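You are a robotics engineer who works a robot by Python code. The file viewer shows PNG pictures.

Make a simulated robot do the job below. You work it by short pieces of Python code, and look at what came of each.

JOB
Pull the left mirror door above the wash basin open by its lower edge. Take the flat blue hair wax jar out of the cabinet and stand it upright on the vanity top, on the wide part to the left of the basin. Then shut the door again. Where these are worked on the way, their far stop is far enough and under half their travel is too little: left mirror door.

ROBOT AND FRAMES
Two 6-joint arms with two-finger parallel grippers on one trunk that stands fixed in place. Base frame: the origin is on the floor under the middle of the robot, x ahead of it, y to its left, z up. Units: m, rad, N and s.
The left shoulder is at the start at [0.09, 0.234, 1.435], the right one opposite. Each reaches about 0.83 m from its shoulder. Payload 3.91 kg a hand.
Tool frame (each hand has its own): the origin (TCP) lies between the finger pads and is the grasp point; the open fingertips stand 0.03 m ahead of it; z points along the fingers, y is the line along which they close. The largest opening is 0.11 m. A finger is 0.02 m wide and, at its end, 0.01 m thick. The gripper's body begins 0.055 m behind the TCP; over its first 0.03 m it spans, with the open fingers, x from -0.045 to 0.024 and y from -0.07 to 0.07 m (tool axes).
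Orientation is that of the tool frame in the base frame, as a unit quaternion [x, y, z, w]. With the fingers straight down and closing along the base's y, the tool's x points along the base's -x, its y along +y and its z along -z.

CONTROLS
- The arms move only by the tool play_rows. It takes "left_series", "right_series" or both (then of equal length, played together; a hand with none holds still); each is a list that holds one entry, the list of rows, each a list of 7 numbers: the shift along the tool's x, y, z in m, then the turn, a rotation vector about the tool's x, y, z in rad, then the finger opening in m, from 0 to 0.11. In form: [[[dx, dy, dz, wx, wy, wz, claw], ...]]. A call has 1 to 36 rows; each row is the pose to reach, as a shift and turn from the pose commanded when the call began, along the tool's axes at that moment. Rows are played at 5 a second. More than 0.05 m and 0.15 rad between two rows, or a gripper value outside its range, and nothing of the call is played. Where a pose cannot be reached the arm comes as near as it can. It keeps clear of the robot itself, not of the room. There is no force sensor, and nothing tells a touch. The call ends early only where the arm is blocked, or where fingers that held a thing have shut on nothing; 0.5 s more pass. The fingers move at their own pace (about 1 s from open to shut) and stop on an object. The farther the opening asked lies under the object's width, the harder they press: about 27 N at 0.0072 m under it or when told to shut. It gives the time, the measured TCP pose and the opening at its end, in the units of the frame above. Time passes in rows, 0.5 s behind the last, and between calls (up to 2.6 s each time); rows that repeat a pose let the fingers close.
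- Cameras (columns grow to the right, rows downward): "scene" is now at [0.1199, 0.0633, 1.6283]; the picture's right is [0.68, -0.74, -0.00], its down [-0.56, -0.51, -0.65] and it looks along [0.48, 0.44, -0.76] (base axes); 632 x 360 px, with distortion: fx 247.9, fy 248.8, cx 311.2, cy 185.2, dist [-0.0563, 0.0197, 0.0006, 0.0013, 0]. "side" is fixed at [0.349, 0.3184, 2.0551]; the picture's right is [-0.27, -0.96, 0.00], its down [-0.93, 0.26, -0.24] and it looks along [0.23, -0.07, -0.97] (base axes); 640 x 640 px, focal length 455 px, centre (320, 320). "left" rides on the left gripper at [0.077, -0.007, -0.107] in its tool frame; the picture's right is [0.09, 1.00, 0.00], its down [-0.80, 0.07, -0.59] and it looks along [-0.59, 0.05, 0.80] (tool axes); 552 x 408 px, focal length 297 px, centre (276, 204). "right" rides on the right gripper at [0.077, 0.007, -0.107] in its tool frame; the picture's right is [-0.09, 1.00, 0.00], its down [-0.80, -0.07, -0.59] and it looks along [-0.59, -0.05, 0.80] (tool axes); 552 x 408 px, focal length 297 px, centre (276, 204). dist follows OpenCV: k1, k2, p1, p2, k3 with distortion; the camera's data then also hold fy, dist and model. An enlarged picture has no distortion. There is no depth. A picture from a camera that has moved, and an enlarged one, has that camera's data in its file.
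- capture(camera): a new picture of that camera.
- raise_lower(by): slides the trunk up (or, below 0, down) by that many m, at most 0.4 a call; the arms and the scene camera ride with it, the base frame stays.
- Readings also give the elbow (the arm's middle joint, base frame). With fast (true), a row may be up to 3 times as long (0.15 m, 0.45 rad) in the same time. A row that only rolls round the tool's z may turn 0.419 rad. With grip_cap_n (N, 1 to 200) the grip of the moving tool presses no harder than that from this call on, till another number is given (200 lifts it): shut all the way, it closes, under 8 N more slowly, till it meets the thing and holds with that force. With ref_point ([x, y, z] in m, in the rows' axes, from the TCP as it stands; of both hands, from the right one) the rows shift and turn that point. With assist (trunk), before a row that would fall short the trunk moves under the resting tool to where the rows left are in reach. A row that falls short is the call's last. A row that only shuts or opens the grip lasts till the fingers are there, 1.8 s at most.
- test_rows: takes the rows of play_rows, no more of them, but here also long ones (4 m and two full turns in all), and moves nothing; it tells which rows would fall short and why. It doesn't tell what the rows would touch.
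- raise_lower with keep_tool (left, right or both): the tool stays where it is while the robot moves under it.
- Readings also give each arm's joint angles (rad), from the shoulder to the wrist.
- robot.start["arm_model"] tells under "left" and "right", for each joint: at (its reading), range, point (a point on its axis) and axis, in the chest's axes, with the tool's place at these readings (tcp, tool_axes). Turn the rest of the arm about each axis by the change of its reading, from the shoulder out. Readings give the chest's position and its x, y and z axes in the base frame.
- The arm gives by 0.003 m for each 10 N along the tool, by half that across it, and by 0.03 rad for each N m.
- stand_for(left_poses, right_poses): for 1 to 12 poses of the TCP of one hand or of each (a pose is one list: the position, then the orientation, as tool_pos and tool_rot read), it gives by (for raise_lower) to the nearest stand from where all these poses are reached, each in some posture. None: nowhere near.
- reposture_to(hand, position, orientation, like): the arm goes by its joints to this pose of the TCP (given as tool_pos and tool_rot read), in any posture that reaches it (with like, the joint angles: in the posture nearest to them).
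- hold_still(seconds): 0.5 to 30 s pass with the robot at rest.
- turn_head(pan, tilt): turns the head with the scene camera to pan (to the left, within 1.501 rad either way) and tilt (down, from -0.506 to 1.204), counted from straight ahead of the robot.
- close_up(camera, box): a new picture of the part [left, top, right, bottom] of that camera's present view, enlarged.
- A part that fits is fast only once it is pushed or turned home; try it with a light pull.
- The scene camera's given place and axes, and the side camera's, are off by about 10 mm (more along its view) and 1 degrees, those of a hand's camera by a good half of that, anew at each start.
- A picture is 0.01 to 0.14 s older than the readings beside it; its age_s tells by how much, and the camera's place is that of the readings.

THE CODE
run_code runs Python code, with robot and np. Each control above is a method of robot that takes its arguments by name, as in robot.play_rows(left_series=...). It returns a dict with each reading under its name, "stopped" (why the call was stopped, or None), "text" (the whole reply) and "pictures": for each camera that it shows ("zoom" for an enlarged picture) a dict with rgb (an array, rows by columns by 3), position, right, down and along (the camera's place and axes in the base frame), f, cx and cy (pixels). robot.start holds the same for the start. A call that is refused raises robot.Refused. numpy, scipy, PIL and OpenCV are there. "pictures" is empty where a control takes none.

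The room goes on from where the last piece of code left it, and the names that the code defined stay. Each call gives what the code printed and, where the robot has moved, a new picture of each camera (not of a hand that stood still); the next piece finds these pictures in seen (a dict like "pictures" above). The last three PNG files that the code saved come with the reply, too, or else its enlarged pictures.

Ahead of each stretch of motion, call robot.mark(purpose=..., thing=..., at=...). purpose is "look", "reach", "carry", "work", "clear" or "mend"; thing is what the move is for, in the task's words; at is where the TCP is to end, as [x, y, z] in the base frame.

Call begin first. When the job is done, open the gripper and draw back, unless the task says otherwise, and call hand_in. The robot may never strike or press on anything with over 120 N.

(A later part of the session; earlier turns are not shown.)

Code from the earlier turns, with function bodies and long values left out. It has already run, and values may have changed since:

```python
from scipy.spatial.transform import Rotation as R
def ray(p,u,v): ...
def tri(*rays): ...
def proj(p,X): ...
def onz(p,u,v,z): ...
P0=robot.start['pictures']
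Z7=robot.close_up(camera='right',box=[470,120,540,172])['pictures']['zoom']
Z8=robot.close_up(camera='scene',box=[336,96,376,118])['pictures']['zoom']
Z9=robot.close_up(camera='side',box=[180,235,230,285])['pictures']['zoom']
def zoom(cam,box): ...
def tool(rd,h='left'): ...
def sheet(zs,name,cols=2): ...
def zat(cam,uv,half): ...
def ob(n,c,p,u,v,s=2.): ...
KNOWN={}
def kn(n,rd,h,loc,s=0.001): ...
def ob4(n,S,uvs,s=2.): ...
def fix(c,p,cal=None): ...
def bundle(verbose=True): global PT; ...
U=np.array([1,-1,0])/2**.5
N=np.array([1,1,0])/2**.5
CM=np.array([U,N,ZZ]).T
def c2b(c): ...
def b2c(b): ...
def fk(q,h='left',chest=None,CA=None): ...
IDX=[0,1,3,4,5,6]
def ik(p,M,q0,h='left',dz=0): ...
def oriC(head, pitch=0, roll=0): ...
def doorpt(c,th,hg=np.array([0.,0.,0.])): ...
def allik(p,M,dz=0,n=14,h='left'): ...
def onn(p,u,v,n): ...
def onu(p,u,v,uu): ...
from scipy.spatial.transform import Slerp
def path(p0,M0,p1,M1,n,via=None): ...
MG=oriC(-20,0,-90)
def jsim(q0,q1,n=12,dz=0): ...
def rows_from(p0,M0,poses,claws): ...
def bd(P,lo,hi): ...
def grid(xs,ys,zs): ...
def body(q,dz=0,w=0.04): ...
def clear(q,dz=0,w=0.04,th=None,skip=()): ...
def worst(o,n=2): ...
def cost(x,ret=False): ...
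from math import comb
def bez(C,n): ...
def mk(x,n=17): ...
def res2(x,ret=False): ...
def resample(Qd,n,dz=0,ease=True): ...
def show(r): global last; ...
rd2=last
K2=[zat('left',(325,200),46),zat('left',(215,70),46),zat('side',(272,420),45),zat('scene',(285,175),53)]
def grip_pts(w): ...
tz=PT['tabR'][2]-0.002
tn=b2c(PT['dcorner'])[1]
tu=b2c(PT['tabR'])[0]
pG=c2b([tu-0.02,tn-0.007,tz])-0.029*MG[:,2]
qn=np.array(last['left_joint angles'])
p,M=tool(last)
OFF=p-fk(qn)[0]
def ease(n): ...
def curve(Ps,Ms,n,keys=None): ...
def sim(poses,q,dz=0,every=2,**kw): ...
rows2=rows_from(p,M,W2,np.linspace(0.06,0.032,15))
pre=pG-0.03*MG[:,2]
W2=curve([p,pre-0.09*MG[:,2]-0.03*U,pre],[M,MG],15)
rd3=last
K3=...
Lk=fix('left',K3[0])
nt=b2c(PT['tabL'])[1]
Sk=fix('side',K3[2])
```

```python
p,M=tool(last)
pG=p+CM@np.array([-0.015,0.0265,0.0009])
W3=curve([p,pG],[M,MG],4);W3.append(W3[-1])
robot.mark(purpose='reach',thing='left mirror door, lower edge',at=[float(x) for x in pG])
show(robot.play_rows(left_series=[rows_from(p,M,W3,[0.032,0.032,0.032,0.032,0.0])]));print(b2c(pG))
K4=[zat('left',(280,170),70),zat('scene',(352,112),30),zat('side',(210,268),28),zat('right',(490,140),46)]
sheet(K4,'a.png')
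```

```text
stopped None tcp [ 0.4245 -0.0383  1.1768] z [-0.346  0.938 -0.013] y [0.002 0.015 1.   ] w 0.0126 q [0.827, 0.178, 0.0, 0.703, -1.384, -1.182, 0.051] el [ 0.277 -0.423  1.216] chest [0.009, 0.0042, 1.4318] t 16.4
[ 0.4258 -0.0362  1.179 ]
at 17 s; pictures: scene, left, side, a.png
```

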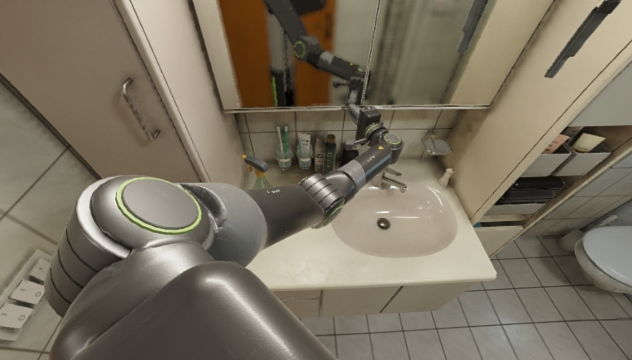

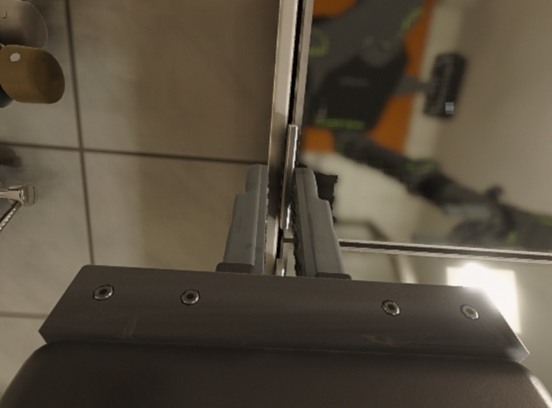

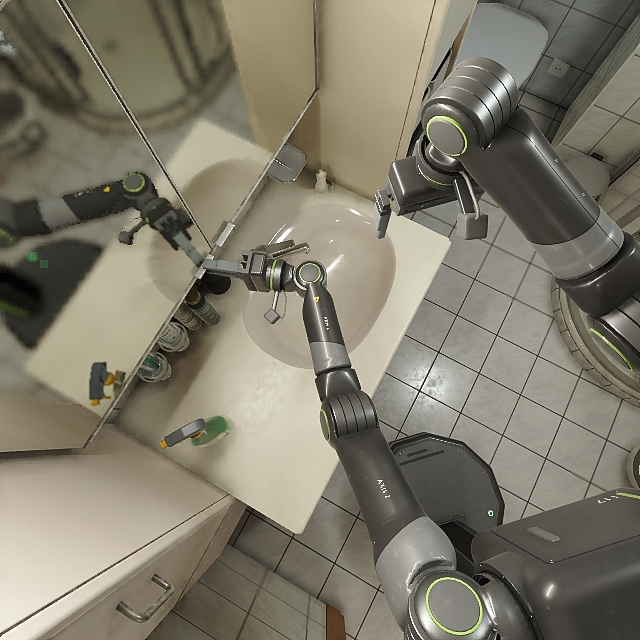

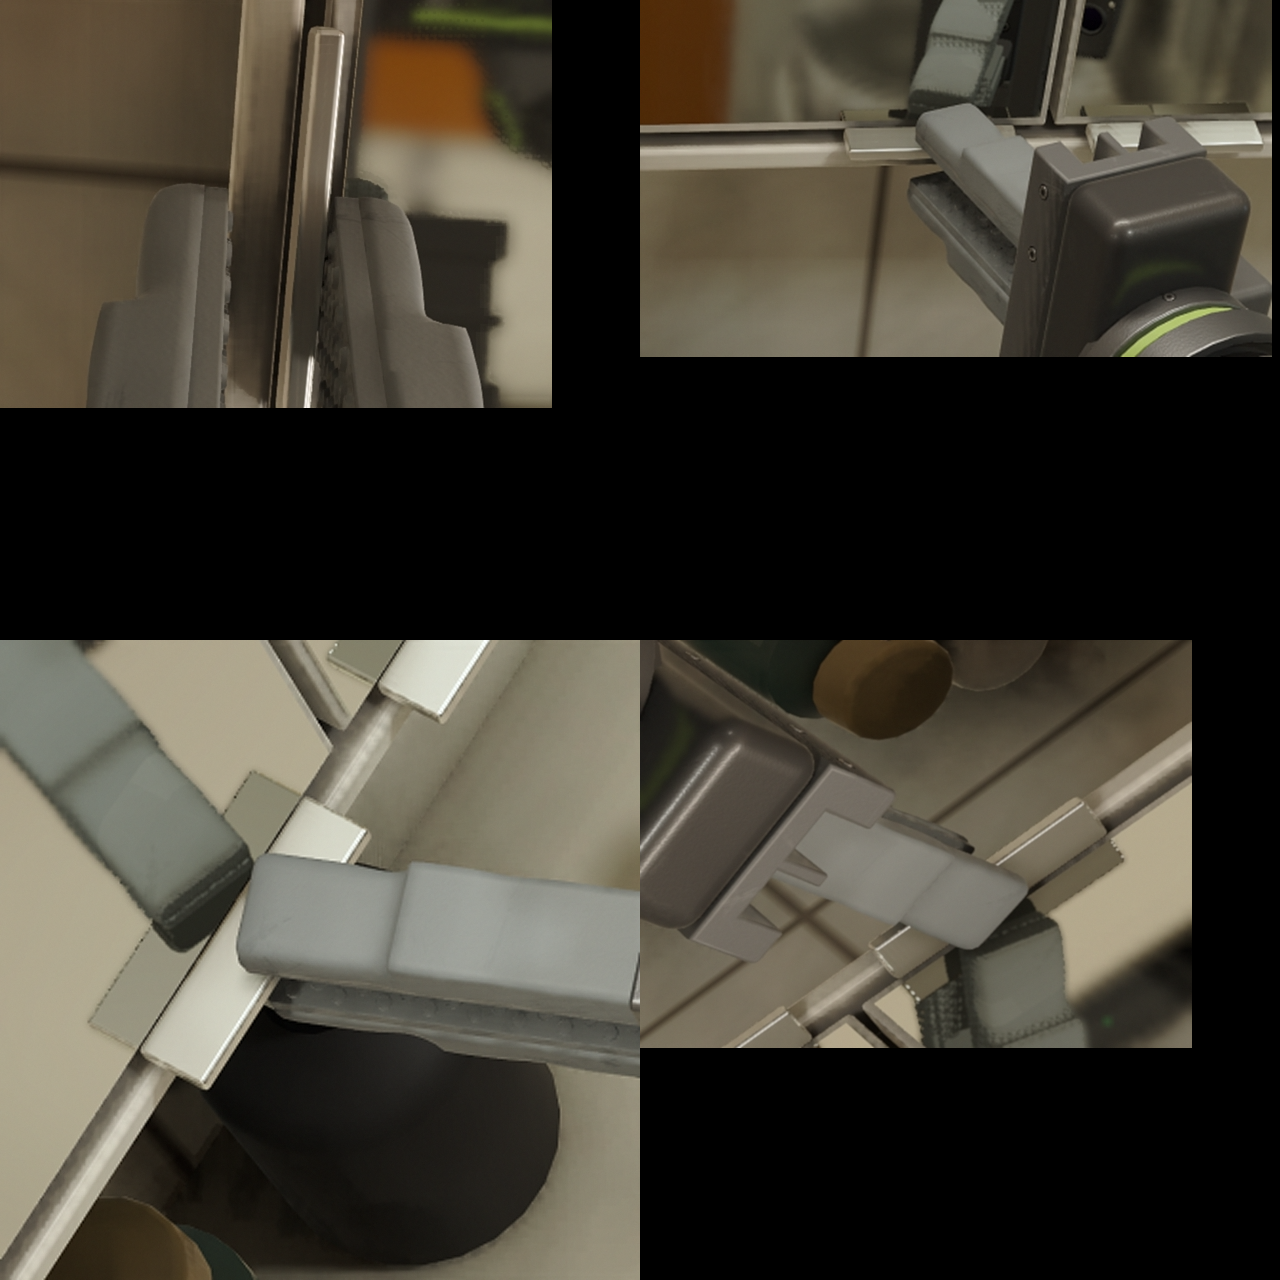

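```python
HG=np.array([0.002,0.0,0.0])
cmdp,cmdM=pG.copy(),MG.copy()
robot.mark(purpose='work',thing='left mirror door',at=[float(x) for x in c2b(doorpt(b2c(pG),25,HG))])
W4=[(cmdp-N*d,cmdM) for d in (0.002,0.004,0.006,0.008)]
show(robot.play_rows(left_series=[rows_from(cmdp,cmdM,W4,0.0)]));cmdp=W4[-1][0];print(b2c(cmdp))
K4=[zat('left',(280,170),70),zat('scene',(352,112),30),zat('side',(210,268),28),zat('side',(87,445),20)]
sheet(K4,'a.png')
```

```text
stopped None tcp [ 0.4244 -0.0383  1.1767] z [-0.344  0.939 -0.012] y [0.003 0.014 1.   ] w 0.0127 q [0.805, 0.173, 0.0, 0.759, -1.381, -1.189, 0.019] el [ 0.274 -0.423  1.208] chest [0.0153, 0.0068, 1.4323] t 17.9
[ 0.4258 -0.0442  1.179 ]
at 18 s; pictures: scene, right, side, a.png
```

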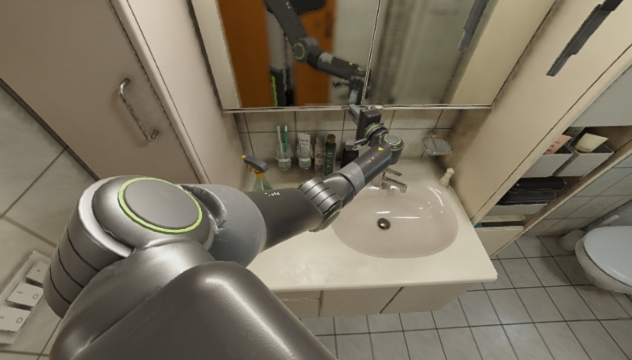

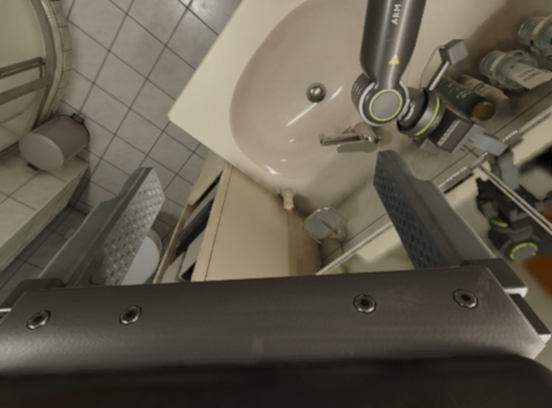

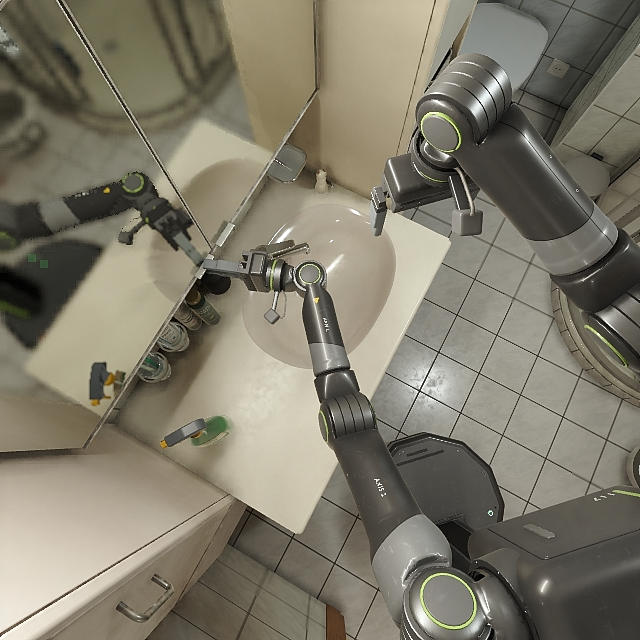

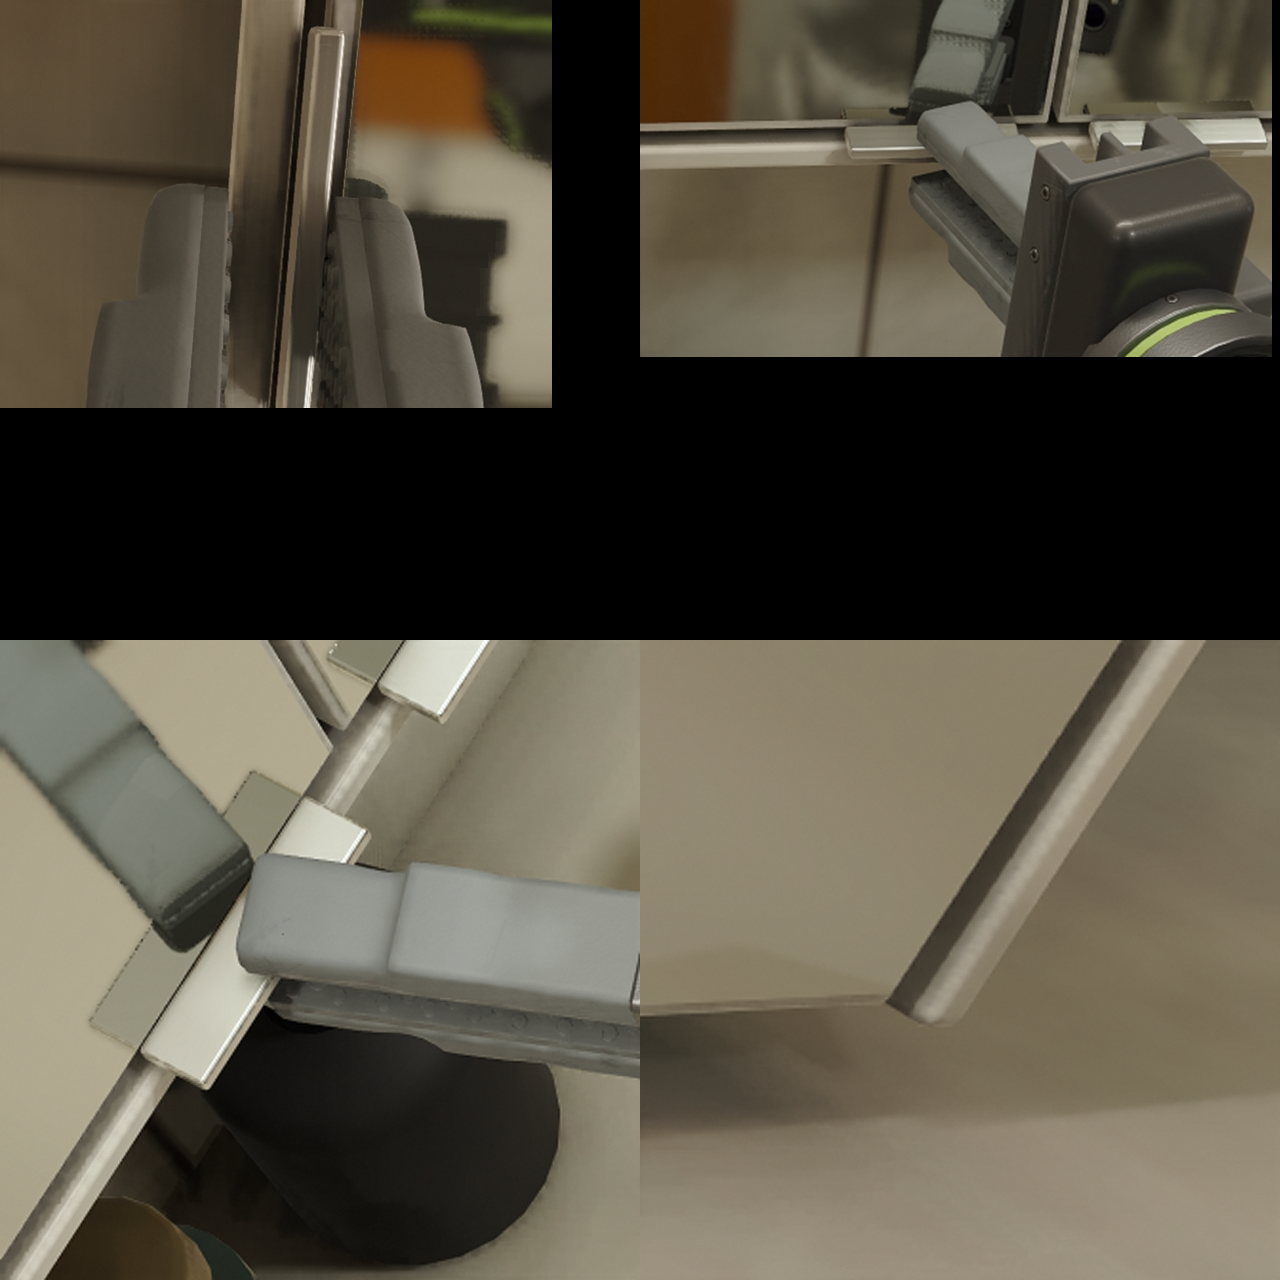

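```python
def nzline(c,p,u,v):
    o,d=ray(fix(c,p),u,v);o=b2c(o);d=CM.T@d
    return [round(float(o[1]+d[1]*(z-o[2])/d[2]),4) for z in (1.168,1.170,1.172,1.1806)]
for c,p_,uv in (('side',Z9,(416,258)),('side',Z9,(170,635)),('side',Z9,(350,425)),('right',Z7,(400,95)),('right',Z7,(90,311)),('scene',Z8,(230,229)),('scene',Z8,(430,224))): print(c,nzline(c,p_,*uv))
cmdp=c2b([0.4259,-0.047,1.1798])
tgt=c2b([0.4255,-0.0411,1.179])
robot.mark(purpose='mend',thing='left mirror door, lower edge',at=[float(x) for x in tgt])
show(robot.play_rows(left_series=[rows_from(cmdp,cmdM,[(tgt,cmdM)]*2,[0.0,0.02])]));cmdp=tgt
K4=[zat('left',(280,170),70),zat('scene',(352,112),30),zat('side',(210,268),28),zat('right',(490,140),46)]
sheet(K4,'a.png')
```

```text
side [-0.0053, -0.0062, -0.0071, -0.0108]
side [-0.005, -0.0059, -0.0067, -0.0104]
side [-0.0114, -0.0122, -0.0131, -0.0167]
right [-0.0043, -0.0061, -0.008, -0.0161]
right [-0.0049, -0.0068, -0.0087, -0.0167]
scene [-0.0039, -0.007, -0.0102, -0.0237]
scene [-0.0033, -0.0064, -0.0096, -0.0231]
stopped None tcp [ 0.4246 -0.0369  1.1791] z [-0.342  0.94  -0.008] y [0.001 0.009 1.   ] w 0.021 q [0.82, 0.18, 0.0, 0.73, -1.381, -1.182, 0.037] el [ 0.273 -0.421  1.215] chest [0.0114, 0.004, 1.4325] t 19.3
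at 19 s; pictures: scene, right, left, side, a.png
```

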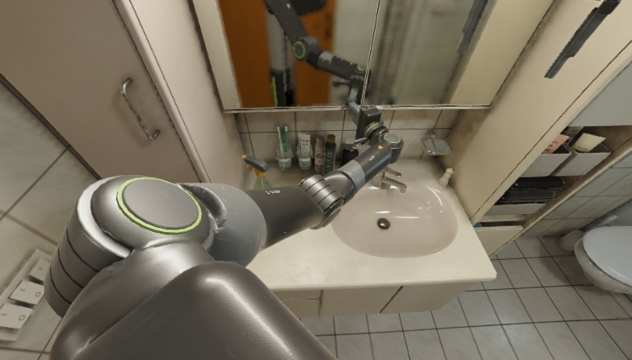

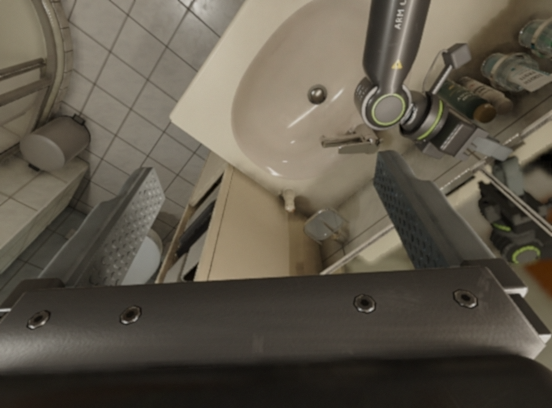

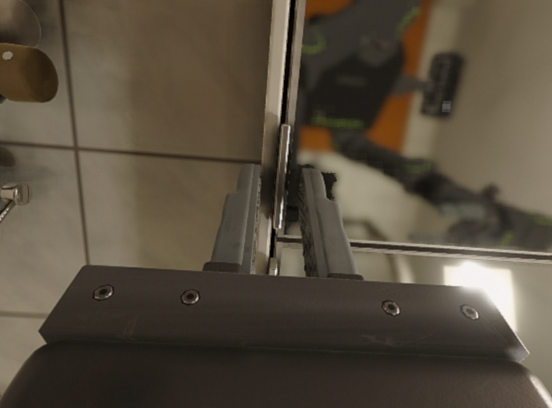

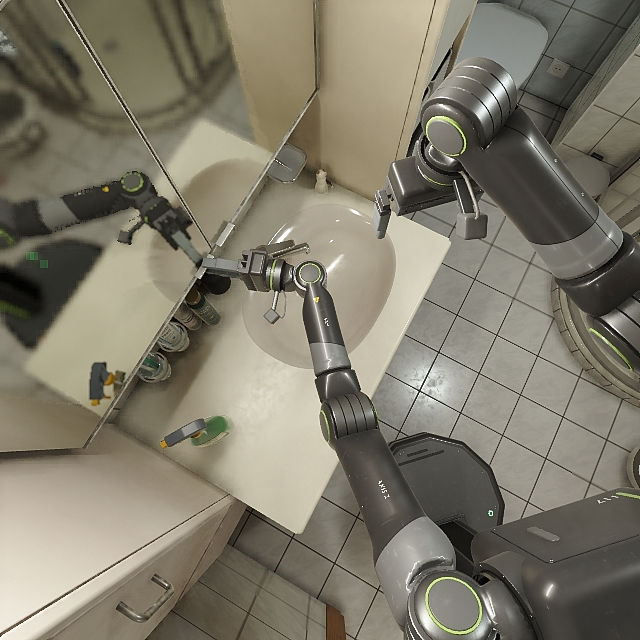

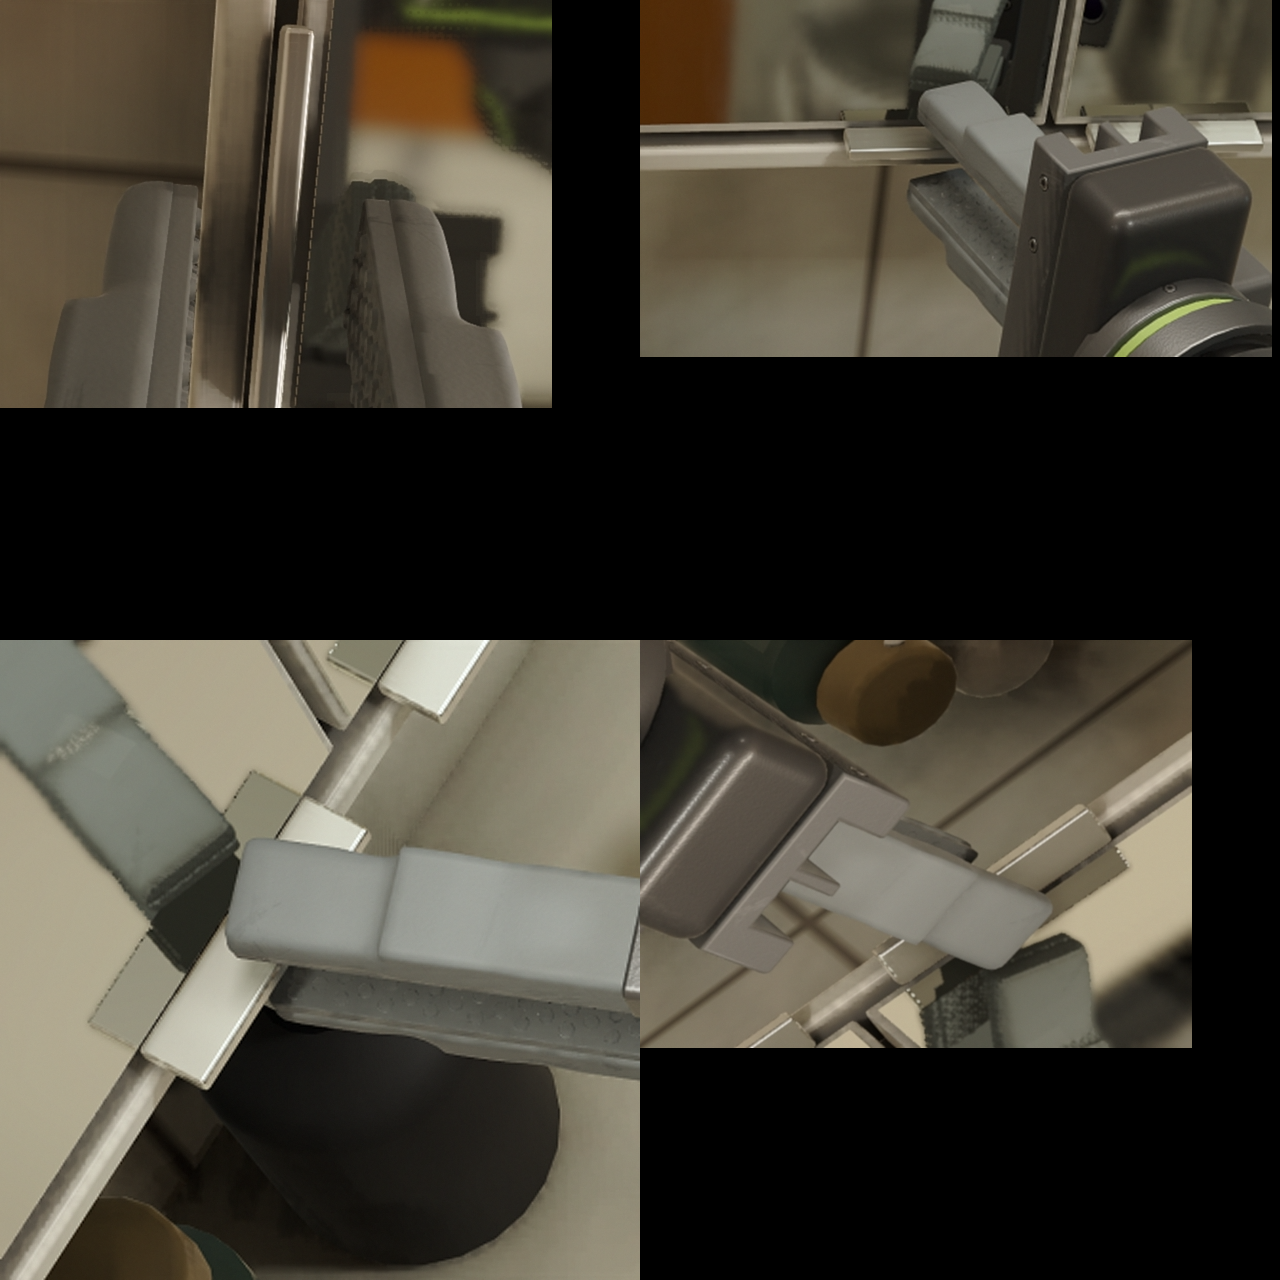

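```python
c=robot.capture(camera='left');print(c['text']);print(b2c(c['pictures']['left']['position']),b2c(K4[0]['position']))
```

```text
taken
[ 0.3887 -0.1638  1.1738] [ 0.3887 -0.1638  1.1738]
at 19 s; pictures: none, as the robot has not moved
```

```python
p,M=tool(last)
tgt=p-0.003*N
show(robot.play_rows(left_series=[rows_from(p,MG,[(tgt,MG)],0.02)]))
def corner(rd):
    p,M=tool(rd);return b2c(p+M@np.array([-0.01,0,0.03]))
print(corner(last))
if -0.0095<corner(last)[1]<-0.0076:
    show(robot.play_rows(left_series=[[[0,0,0,0,0,0,0.0]]]));print(corner(last))
K4=[zat('left',(280,170),70),zat('scene',(352,112),30),zat('side',(210,268),28),zat('right',(490,140),46)]
sheet(K4,'a.png')
```

```text
stopped None tcp [ 0.4236 -0.041   1.1774] z [-0.345  0.939 -0.005] y [0.    0.005 1.   ] w 0.0198 q [0.82, 0.176, 0.0, 0.716, -1.389, -1.182, 0.051] el [ 0.275 -0.421  1.217] chest [0.0077, 0.0039, 1.4322] t 20.8
[ 0.4227 -0.0094  1.1772]
stopped None tcp [ 0.4238 -0.0407  1.1786] z [-0.344  0.939  0.002] y [-0.    -0.002  1.   ] w 0.0039 q [0.824, 0.178, 0.0, 0.71, -1.393, -1.18, 0.056] el [ 0.274 -0.424  1.218] chest [0.0069, 0.0023, 1.4336] t 21.4
[ 0.4229 -0.0091  1.1787]
at 21 s; pictures: scene, right, left, side, a.png
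```

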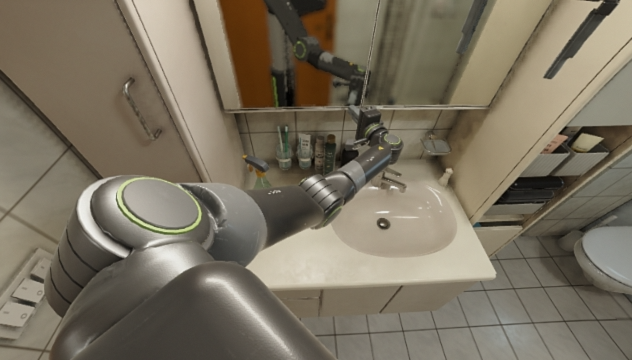

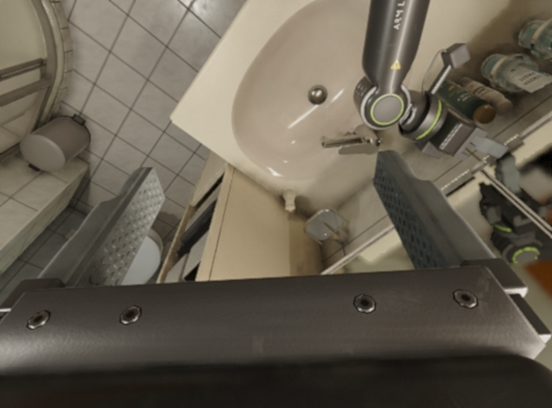

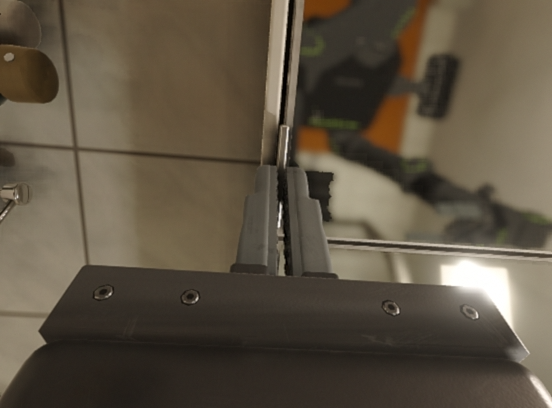

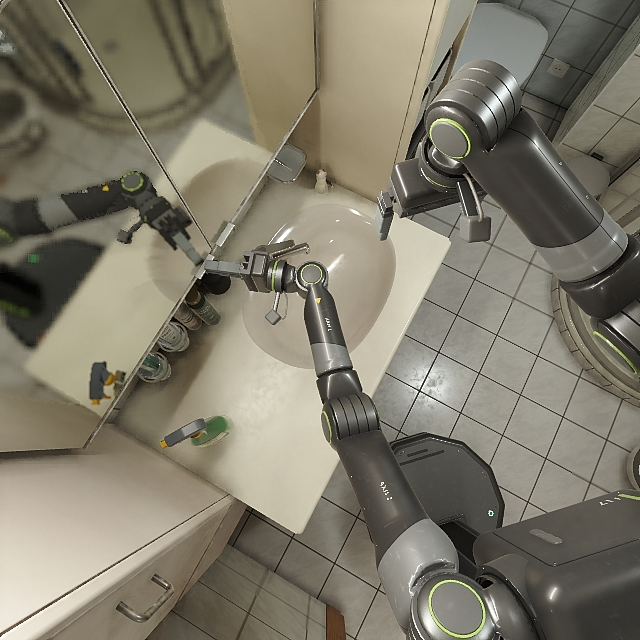

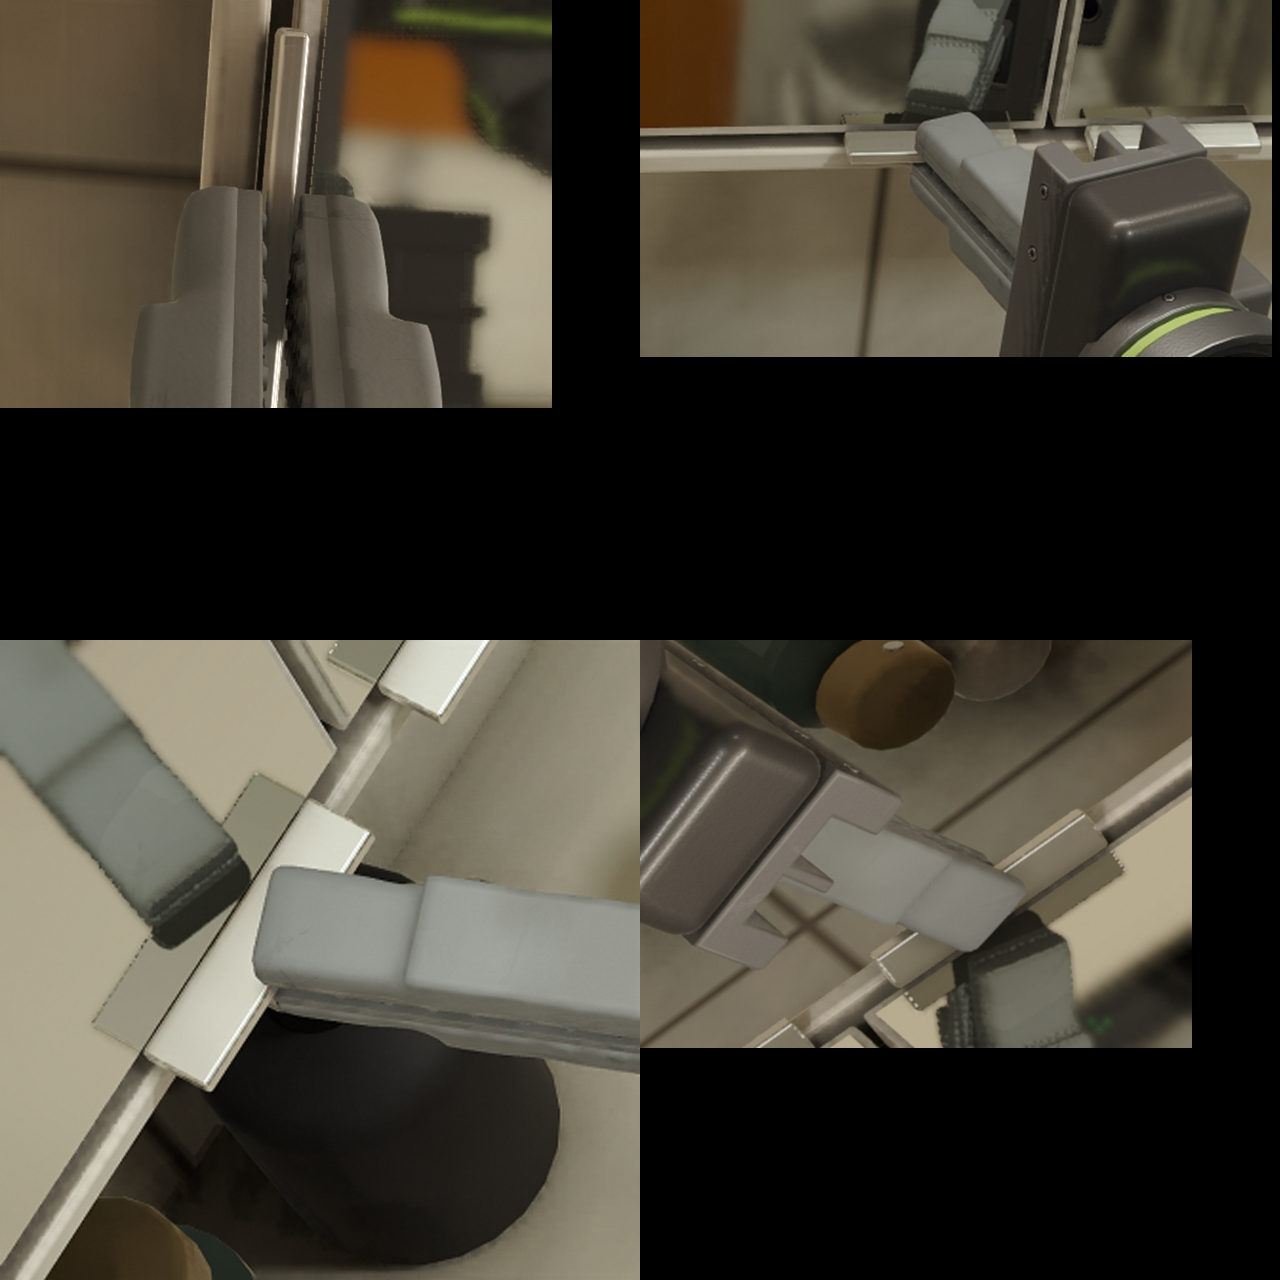

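```python
PIV=np.array([-0.005,0,0.028])
p,M=tool(last)
piv0=b2c(p+MG@PIV);piv0[2]=1.179
def relf(th): return -20-55*np.clip((th-15)/65,0,1.2)
def doorpose(th,piv=None,rel=None):
    Mx=oriC(th+(relf(th) if rel is None else rel),0,-90)
    return c2b(doorpt(piv0 if piv is None else piv,th,HG))-Mx@PIV,Mx
def smooth(n):
    w=np.sin(np.pi*(np.arange(n)+0.5)/n)**0.7
    return np.cumsum(w)/w.sum()
cmdp=p.copy();cmdp[2]=1.178
W5=[doorpose(35*t) for t in smooth(16)]
robot.mark(purpose='work',thing='left mirror door',at=[float(x) for x in doorpose(80)[0]])
show(robot.play_rows(left_series=[rows_from(cmdp,MG,W5,0.0)]));cmdp,cmdM=W5[-1];print(b2c(cmdp))
rd5=last
tp=c2b(doorpt([0.415,-0.01,1.18],35,HG))
K5=[zat('left',(280,170),70),zat('scene',proj(fix('scene',P0['scene']),tp),40),zat('side',proj(fix('side',P0['side']),tp),28),zat('side',(87,445),20)]
sheet(K5,'a.png')
```

```text
stopped None tcp [ 0.3324 -0.2792  1.1788] z [-0.026  1.     0.   ] y [0. 0. 1.] w 0.004 q [-0.021, -0.204, 0.0, 1.988, -1.386, -0.799, -0.55] el [ 0.158 -0.683  1.088] chest [0.0065, 0.0019, 1.4335] t 25.1
[ 0.3322 -0.2777  1.179 ]
at 25 s; pictures: scene, left, side, a.png
```

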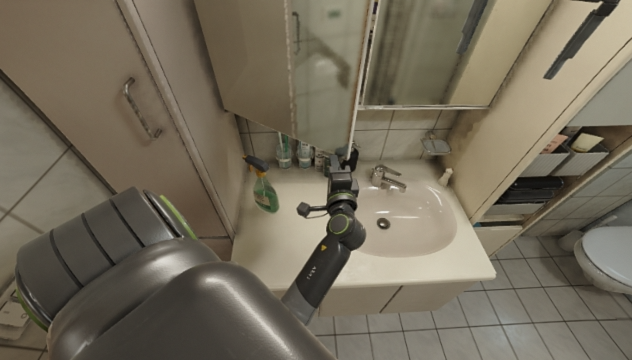

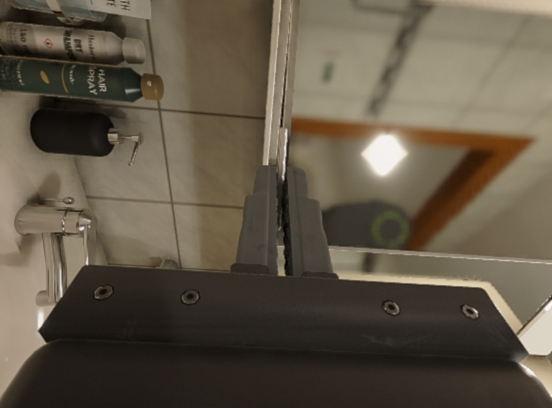

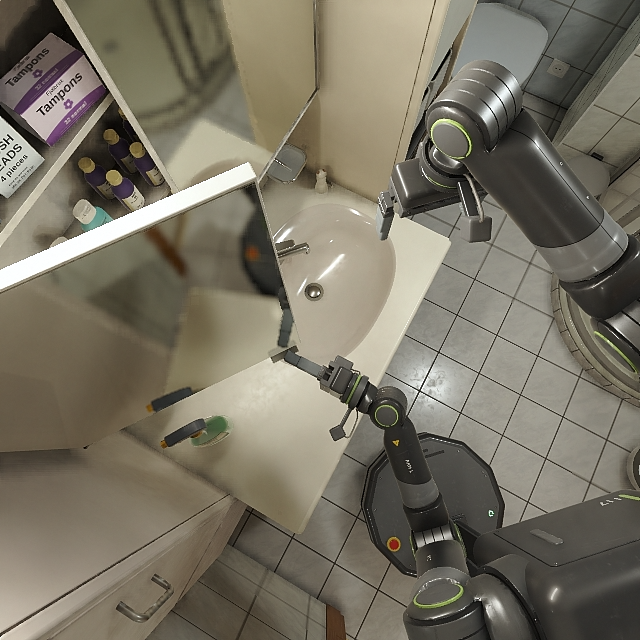

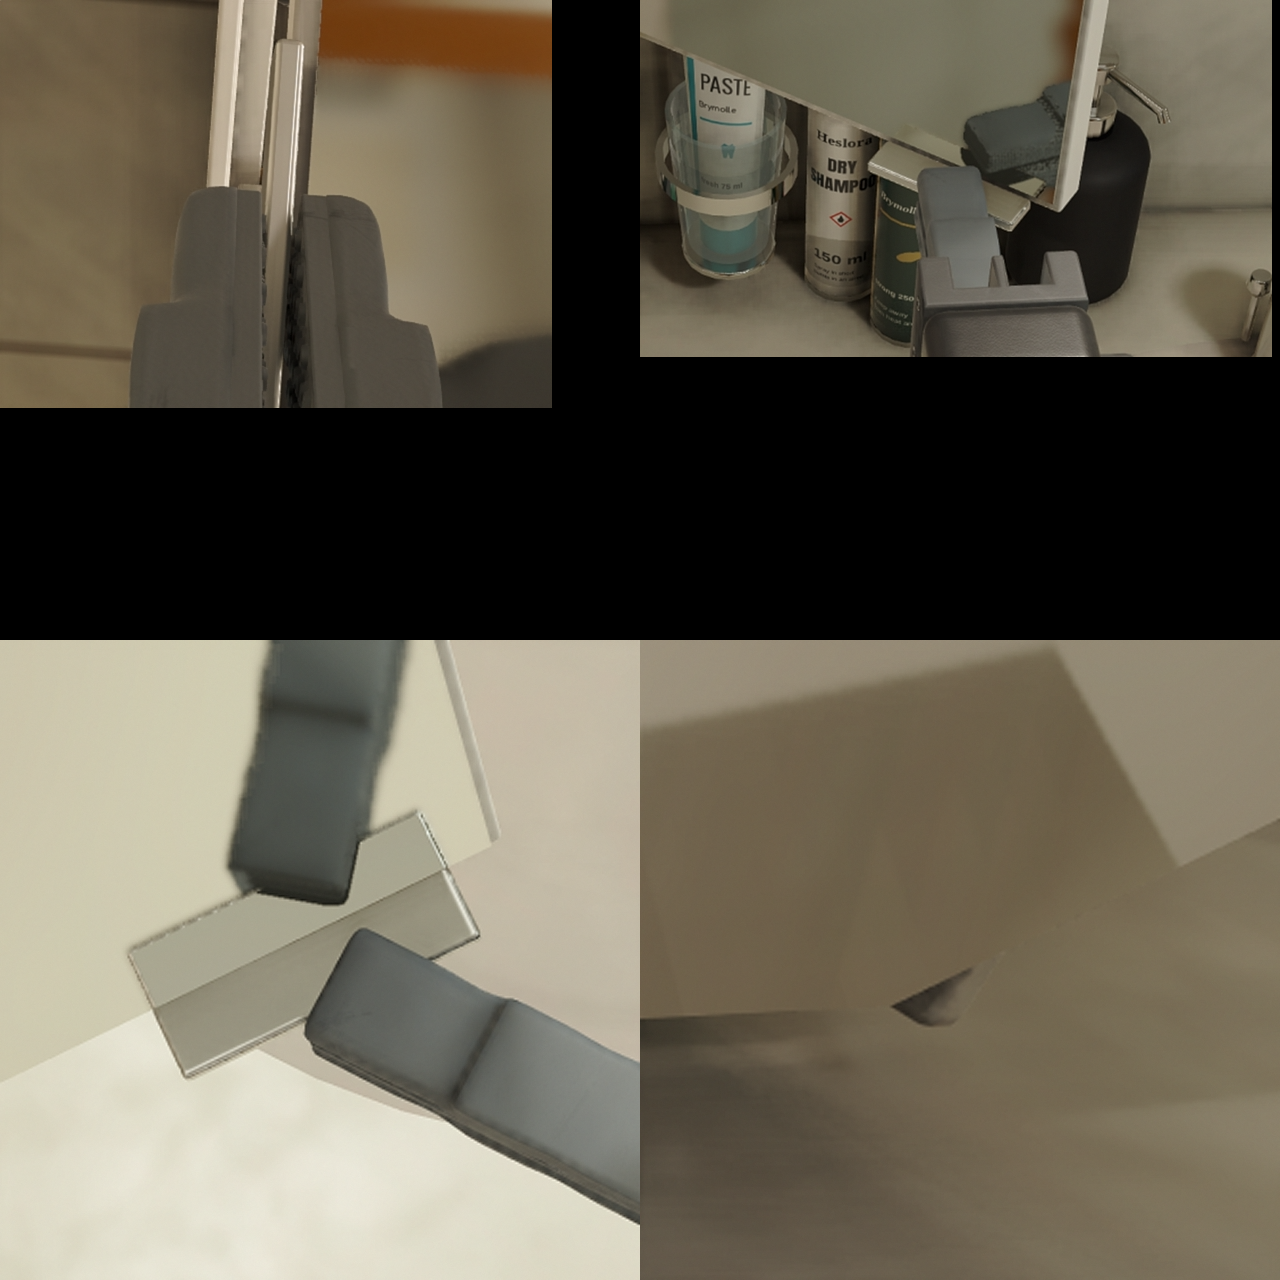

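```python
Sk=fix('side',K5[2]);zt=1.1805
a,b,c_=[b2c(onz(Sk,*uv,zt)) for uv in ((188,437),(479,296),(498,198))];print(a,b,c_)
h=b2c(onz(fix('side',K5[3]),252,367,zt));print('hinge corner',h,b2c(onz(fix('side',K5[3]),249,362,zt)))
th=np.degrees(np.arctan2(-(c_-h)[1],(c_-h)[0]));print(th,np.linalg.norm(c_-h))
HG=np.array([0.0,-0.002,0.0])
p,M=tool(last)
print('corner in door frame',doorpt(corner(last),-th,HG),doorpt(a,-th,HG),doorpt(b,-th,HG))
piv0=doorpt(b2c(p+cmdM@PIV),-35,HG);piv0[2]=1.179;print(piv0)
W6=[doorpose(35+49*t) for t in smooth(22)]
print(robot.test_rows(left_series=[rows_from(cmdp,cmdM,W6,0.0)])['text'],(35+49*smooth(22)).round(0))
sim(W6,last['left_joint angles'],w=0.004)
```

```text
[ 0.3066 -0.235   1.1805] [ 0.3515 -0.2665  1.1805] [ 0.3679 -0.261   1.1805]
hinge corner [-0.0023 -0.0023  1.1805] [-0.002  -0.0016  1.1805]
34.95124608199422 0.4516647679159372
corner in door frame [ 0.4214 -0.0087  1.1788] [ 0.3847 -0.0174  1.1805] [ 0.4396 -0.0175  1.1805]
[ 0.4184 -0.013   1.179 ]
left hand would fall short: row 2, 3, 4, 5, 6, 7, 8, 9, 10, 11, 12, 13, 14, 15, 16, 17, 18, 19, 20, 21, 22 (row 2: the arm would meet the robot's body; short by 0.008 m and 0.0 rad; another posture of the arm reaches the last pose; with assist the robot looks for a place from which the rows are in reach) [35. 37. 38. 40. 42. 45. 47. 50. 53. 56. 60. 63. 66. 69. 72. 74. 77. 79.
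 81. 82. 84. 84.]
0 [-0.03 -0.22  1.99 -1.4  -0.8  -0.55] 0.0 el [ 0.16 -0.69  1.09] tcp [ 0.33 -0.28  1.18] [('spray', 0.201, 'grip'), ('rhand', 0.247, 'grip')]
2 [-0.09 -0.25  2.05 -1.4  -0.75 -0.57] 0.0 el [ 0.15 -0.71  1.09] tcp [ 0.32 -0.3   1.18] [('spray', 0.197, 'grip'), ('rhand', 0.253, 'grip')]
4 [-0.19 -0.31  2.13 -1.41 -0.67 -0.58] 0.0 el [ 0.14 -0.75  1.1 ] tcp [ 0.3  -0.32  1.18] [('spray', 0.194, 'grip'), ('tall', 0.256, 'grip')]
6 [-0.32 -0.36  2.22 -1.41 -0.56 -0.58] 0.0 el [ 0.13 -0.79  1.11] tcp [ 0.27 -0.35  1.18] [('spray', 0.194, 'grip'), ('tall', 0.25, 'grip')]
8 [-0.48 -0.4   2.31 -1.4  -0.45 -0.55] 0.0 el [ 0.11 -0.83  1.13] tcp [ 0.24 -0.37  1.18] [('spray', 0.199, 'grip'), ('tall', 0.246, 'grip')]
10 [-0.64 -0.38  2.38 -1.4  -0.37 -0.46] 0.0 el [ 0.08 -0.86  1.15] tcp [ 0.2  -0.4   1.18] [('spray', 0.21, 'grip'), ('tall', 0.223, 'grip')]
12 [-0.8  -0.29  2.43 -1.47 -0.36 -0.26] 0.0 el [ 0.03 -0.88  1.17] tcp [ 0.16 -0.42  1.18] [('tall', 0.198, 'grip'), ('spray', 0.225, 'grip')]
14 [-0.93 -0.14  2.45 -1.57 -0.41  0.01] 0.0 el [-0.03 -0.88  1.2 ] tcp [ 0.11 -0.43  1.18] [('tall', 0.178, 'grip'), ('wall', 0.208, 'upper')]
16 [-1.03  0.02  2.45 -1.66 -0.51  0.25] 0.0 el [-0.09 -0.88  1.23] tcp [ 0.08 -0.44  1.18] [('wall', 0.149, 'upper'), ('tall', 0.165, 'grip')]
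18 [-1.11  0.16  2.43 -1.71 -0.6   0.42] 0.0 el [-0.14 -0.86  1.27] tcp [ 0.05 -0.44  1.18] [('wall', 0.105, 'upper'), ('tall', 0.157, 'grip')]
20 [-1.15  0.24  2.4  -1.73 -0.67  0.51] 0.002 el [-0.16 -0.85  1.29] tcp [ 0.03 -0.45  1.18] [('wall', 0.081, 'upper'), ('tall', 0.153, 'grip')]
21 [-1.15  0.26  2.4  -1.72 -0.68  0.52] 0.004 el [-0.16 -0.85  1.29] tcp [ 0.03 -0.45  1.18] [('wall', 0.077, 'upper'), ('tall', 0.151, 'grip')]
at 25 s; pictures: scene, side
```

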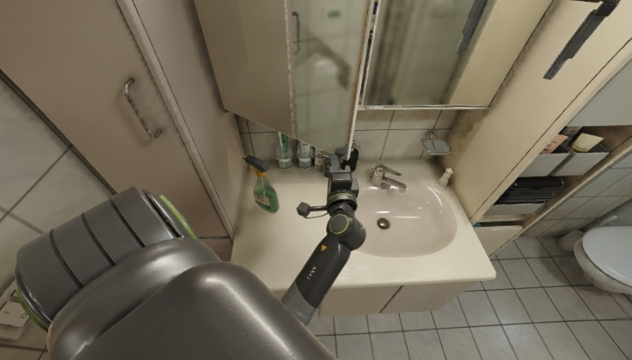

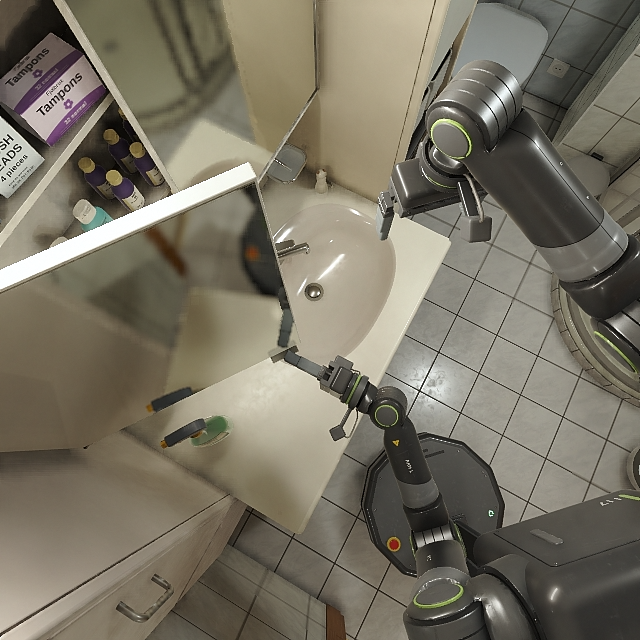

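```python
from scipy.interpolate import PchipInterpolator
relf=PchipInterpolator([35,45,56,70,82,90],[-36.9,-34,-37,-54,-73,-85])
W6=[doorpose(35+47*t) for t in smooth(22)]
print(robot.test_rows(left_series=[rows_from(cmdp,cmdM,W6,0.0)])['text'],(35+47*smooth(22)).round(0))
sim(W6,last['left_joint angles'],w=0.004)
G=zoom('side',[220,500,380,640])
```

```text
left hand would fall short: row 3, 4, 5, 6, 7, 8, 9, 10, 11, 12, 13, 14, 15, 16, 17, 18, 19, 20, 21, 22 (row 3: the arm would meet the robot's body; short by 0.01 m and 0.035 rad; another posture of the arm reaches the last pose; with assist the robot looks for a place from which the rows are in reach) [35. 37. 38. 40. 42. 44. 47. 50. 52. 55. 58. 62. 65. 67. 70. 73. 75. 77.
 79. 80. 82. 82.]
0 [-0.03 -0.21  2.   -1.38 -0.79 -0.56] 0.0 el [ 0.16 -0.69  1.09] tcp [ 0.33 -0.28  1.18] [('spray', 0.201, 'grip'), ('rhand', 0.248, 'grip')]
2 [-0.11 -0.22  2.08 -1.3  -0.7  -0.62] 0.0 el [ 0.14 -0.71  1.09] tcp [ 0.32 -0.3   1.18] [('spray', 0.197, 'grip'), ('tall', 0.251, 'grip')]
4 [-0.24 -0.21  2.18 -1.17 -0.59 -0.71] 0.0 el [ 0.11 -0.74  1.09] tcp [ 0.3  -0.32  1.18] [('spray', 0.193, 'grip'), ('tall', 0.232, 'grip')]
6 [-0.38 -0.18  2.28 -1.   -0.48 -0.79] 0.0 el [ 0.07 -0.76  1.1 ] tcp [ 0.27 -0.34  1.18] [('spray', 0.192, 'grip'), ('tall', 0.213, 'grip')]
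8 [-0.54 -0.11  2.37 -0.9  -0.4  -0.78] 0.0 el [ 0.02 -0.79  1.12] tcp [ 0.23 -0.37  1.18] [('spray', 0.195, 'grip'), ('tall', 0.2, 'grip')]
10 [-0.7  -0.    2.42 -0.98 -0.33 -0.56] 0.0 el [-0.04 -0.81  1.15] tcp [ 0.2  -0.39  1.18] [('tall', 0.194, 'grip'), ('wall', 0.2, 'upper')]
12 [-0.84  0.05  2.44 -1.28 -0.32 -0.18] 0.0 el [-0.08 -0.83  1.18] tcp [ 0.16 -0.41  1.18] [('wall', 0.163, 'upper'), ('tall', 0.202, 'grip')]
14 [-0.96  0.1   2.44 -1.56 -0.38  0.16] 0.0 el [-0.11 -0.84  1.22] tcp [ 0.12 -0.42  1.18] [('wall', 0.133, 'upper'), ('tall', 0.182, 'grip')]
16 [-1.05  0.17  2.43 -1.7  -0.47  0.38] 0.0 el [-0.13 -0.85  1.25] tcp [ 0.09 -0.44  1.18] [('wall', 0.107, 'upper'), ('tall', 0.167, 'grip')]
18 [-1.11  0.22  2.42 -1.75 -0.56  0.49] 0.0 el [-0.15 -0.85  1.27] tcp [ 0.06 -0.44  1.18] [('wall', 0.089, 'upper'), ('tall', 0.159, 'grip')]
20 [-1.15  0.26  2.41 -1.76 -0.62  0.54] 0.0 el [-0.16 -0.84  1.29] tcp [ 0.04 -0.44  1.18] [('wall', 0.077, 'upper'), ('tall', 0.155, 'grip')]
21 [-1.15  0.27  2.4  -1.76 -0.63  0.55] 0.001 el [-0.17 -0.84  1.29] tcp [ 0.04 -0.44  1.18] [('wall', 0.075, 'upper'), ('tall', 0.154, 'grip')]
at 25 s; pictures: scene, side, 098_zoom.png
```

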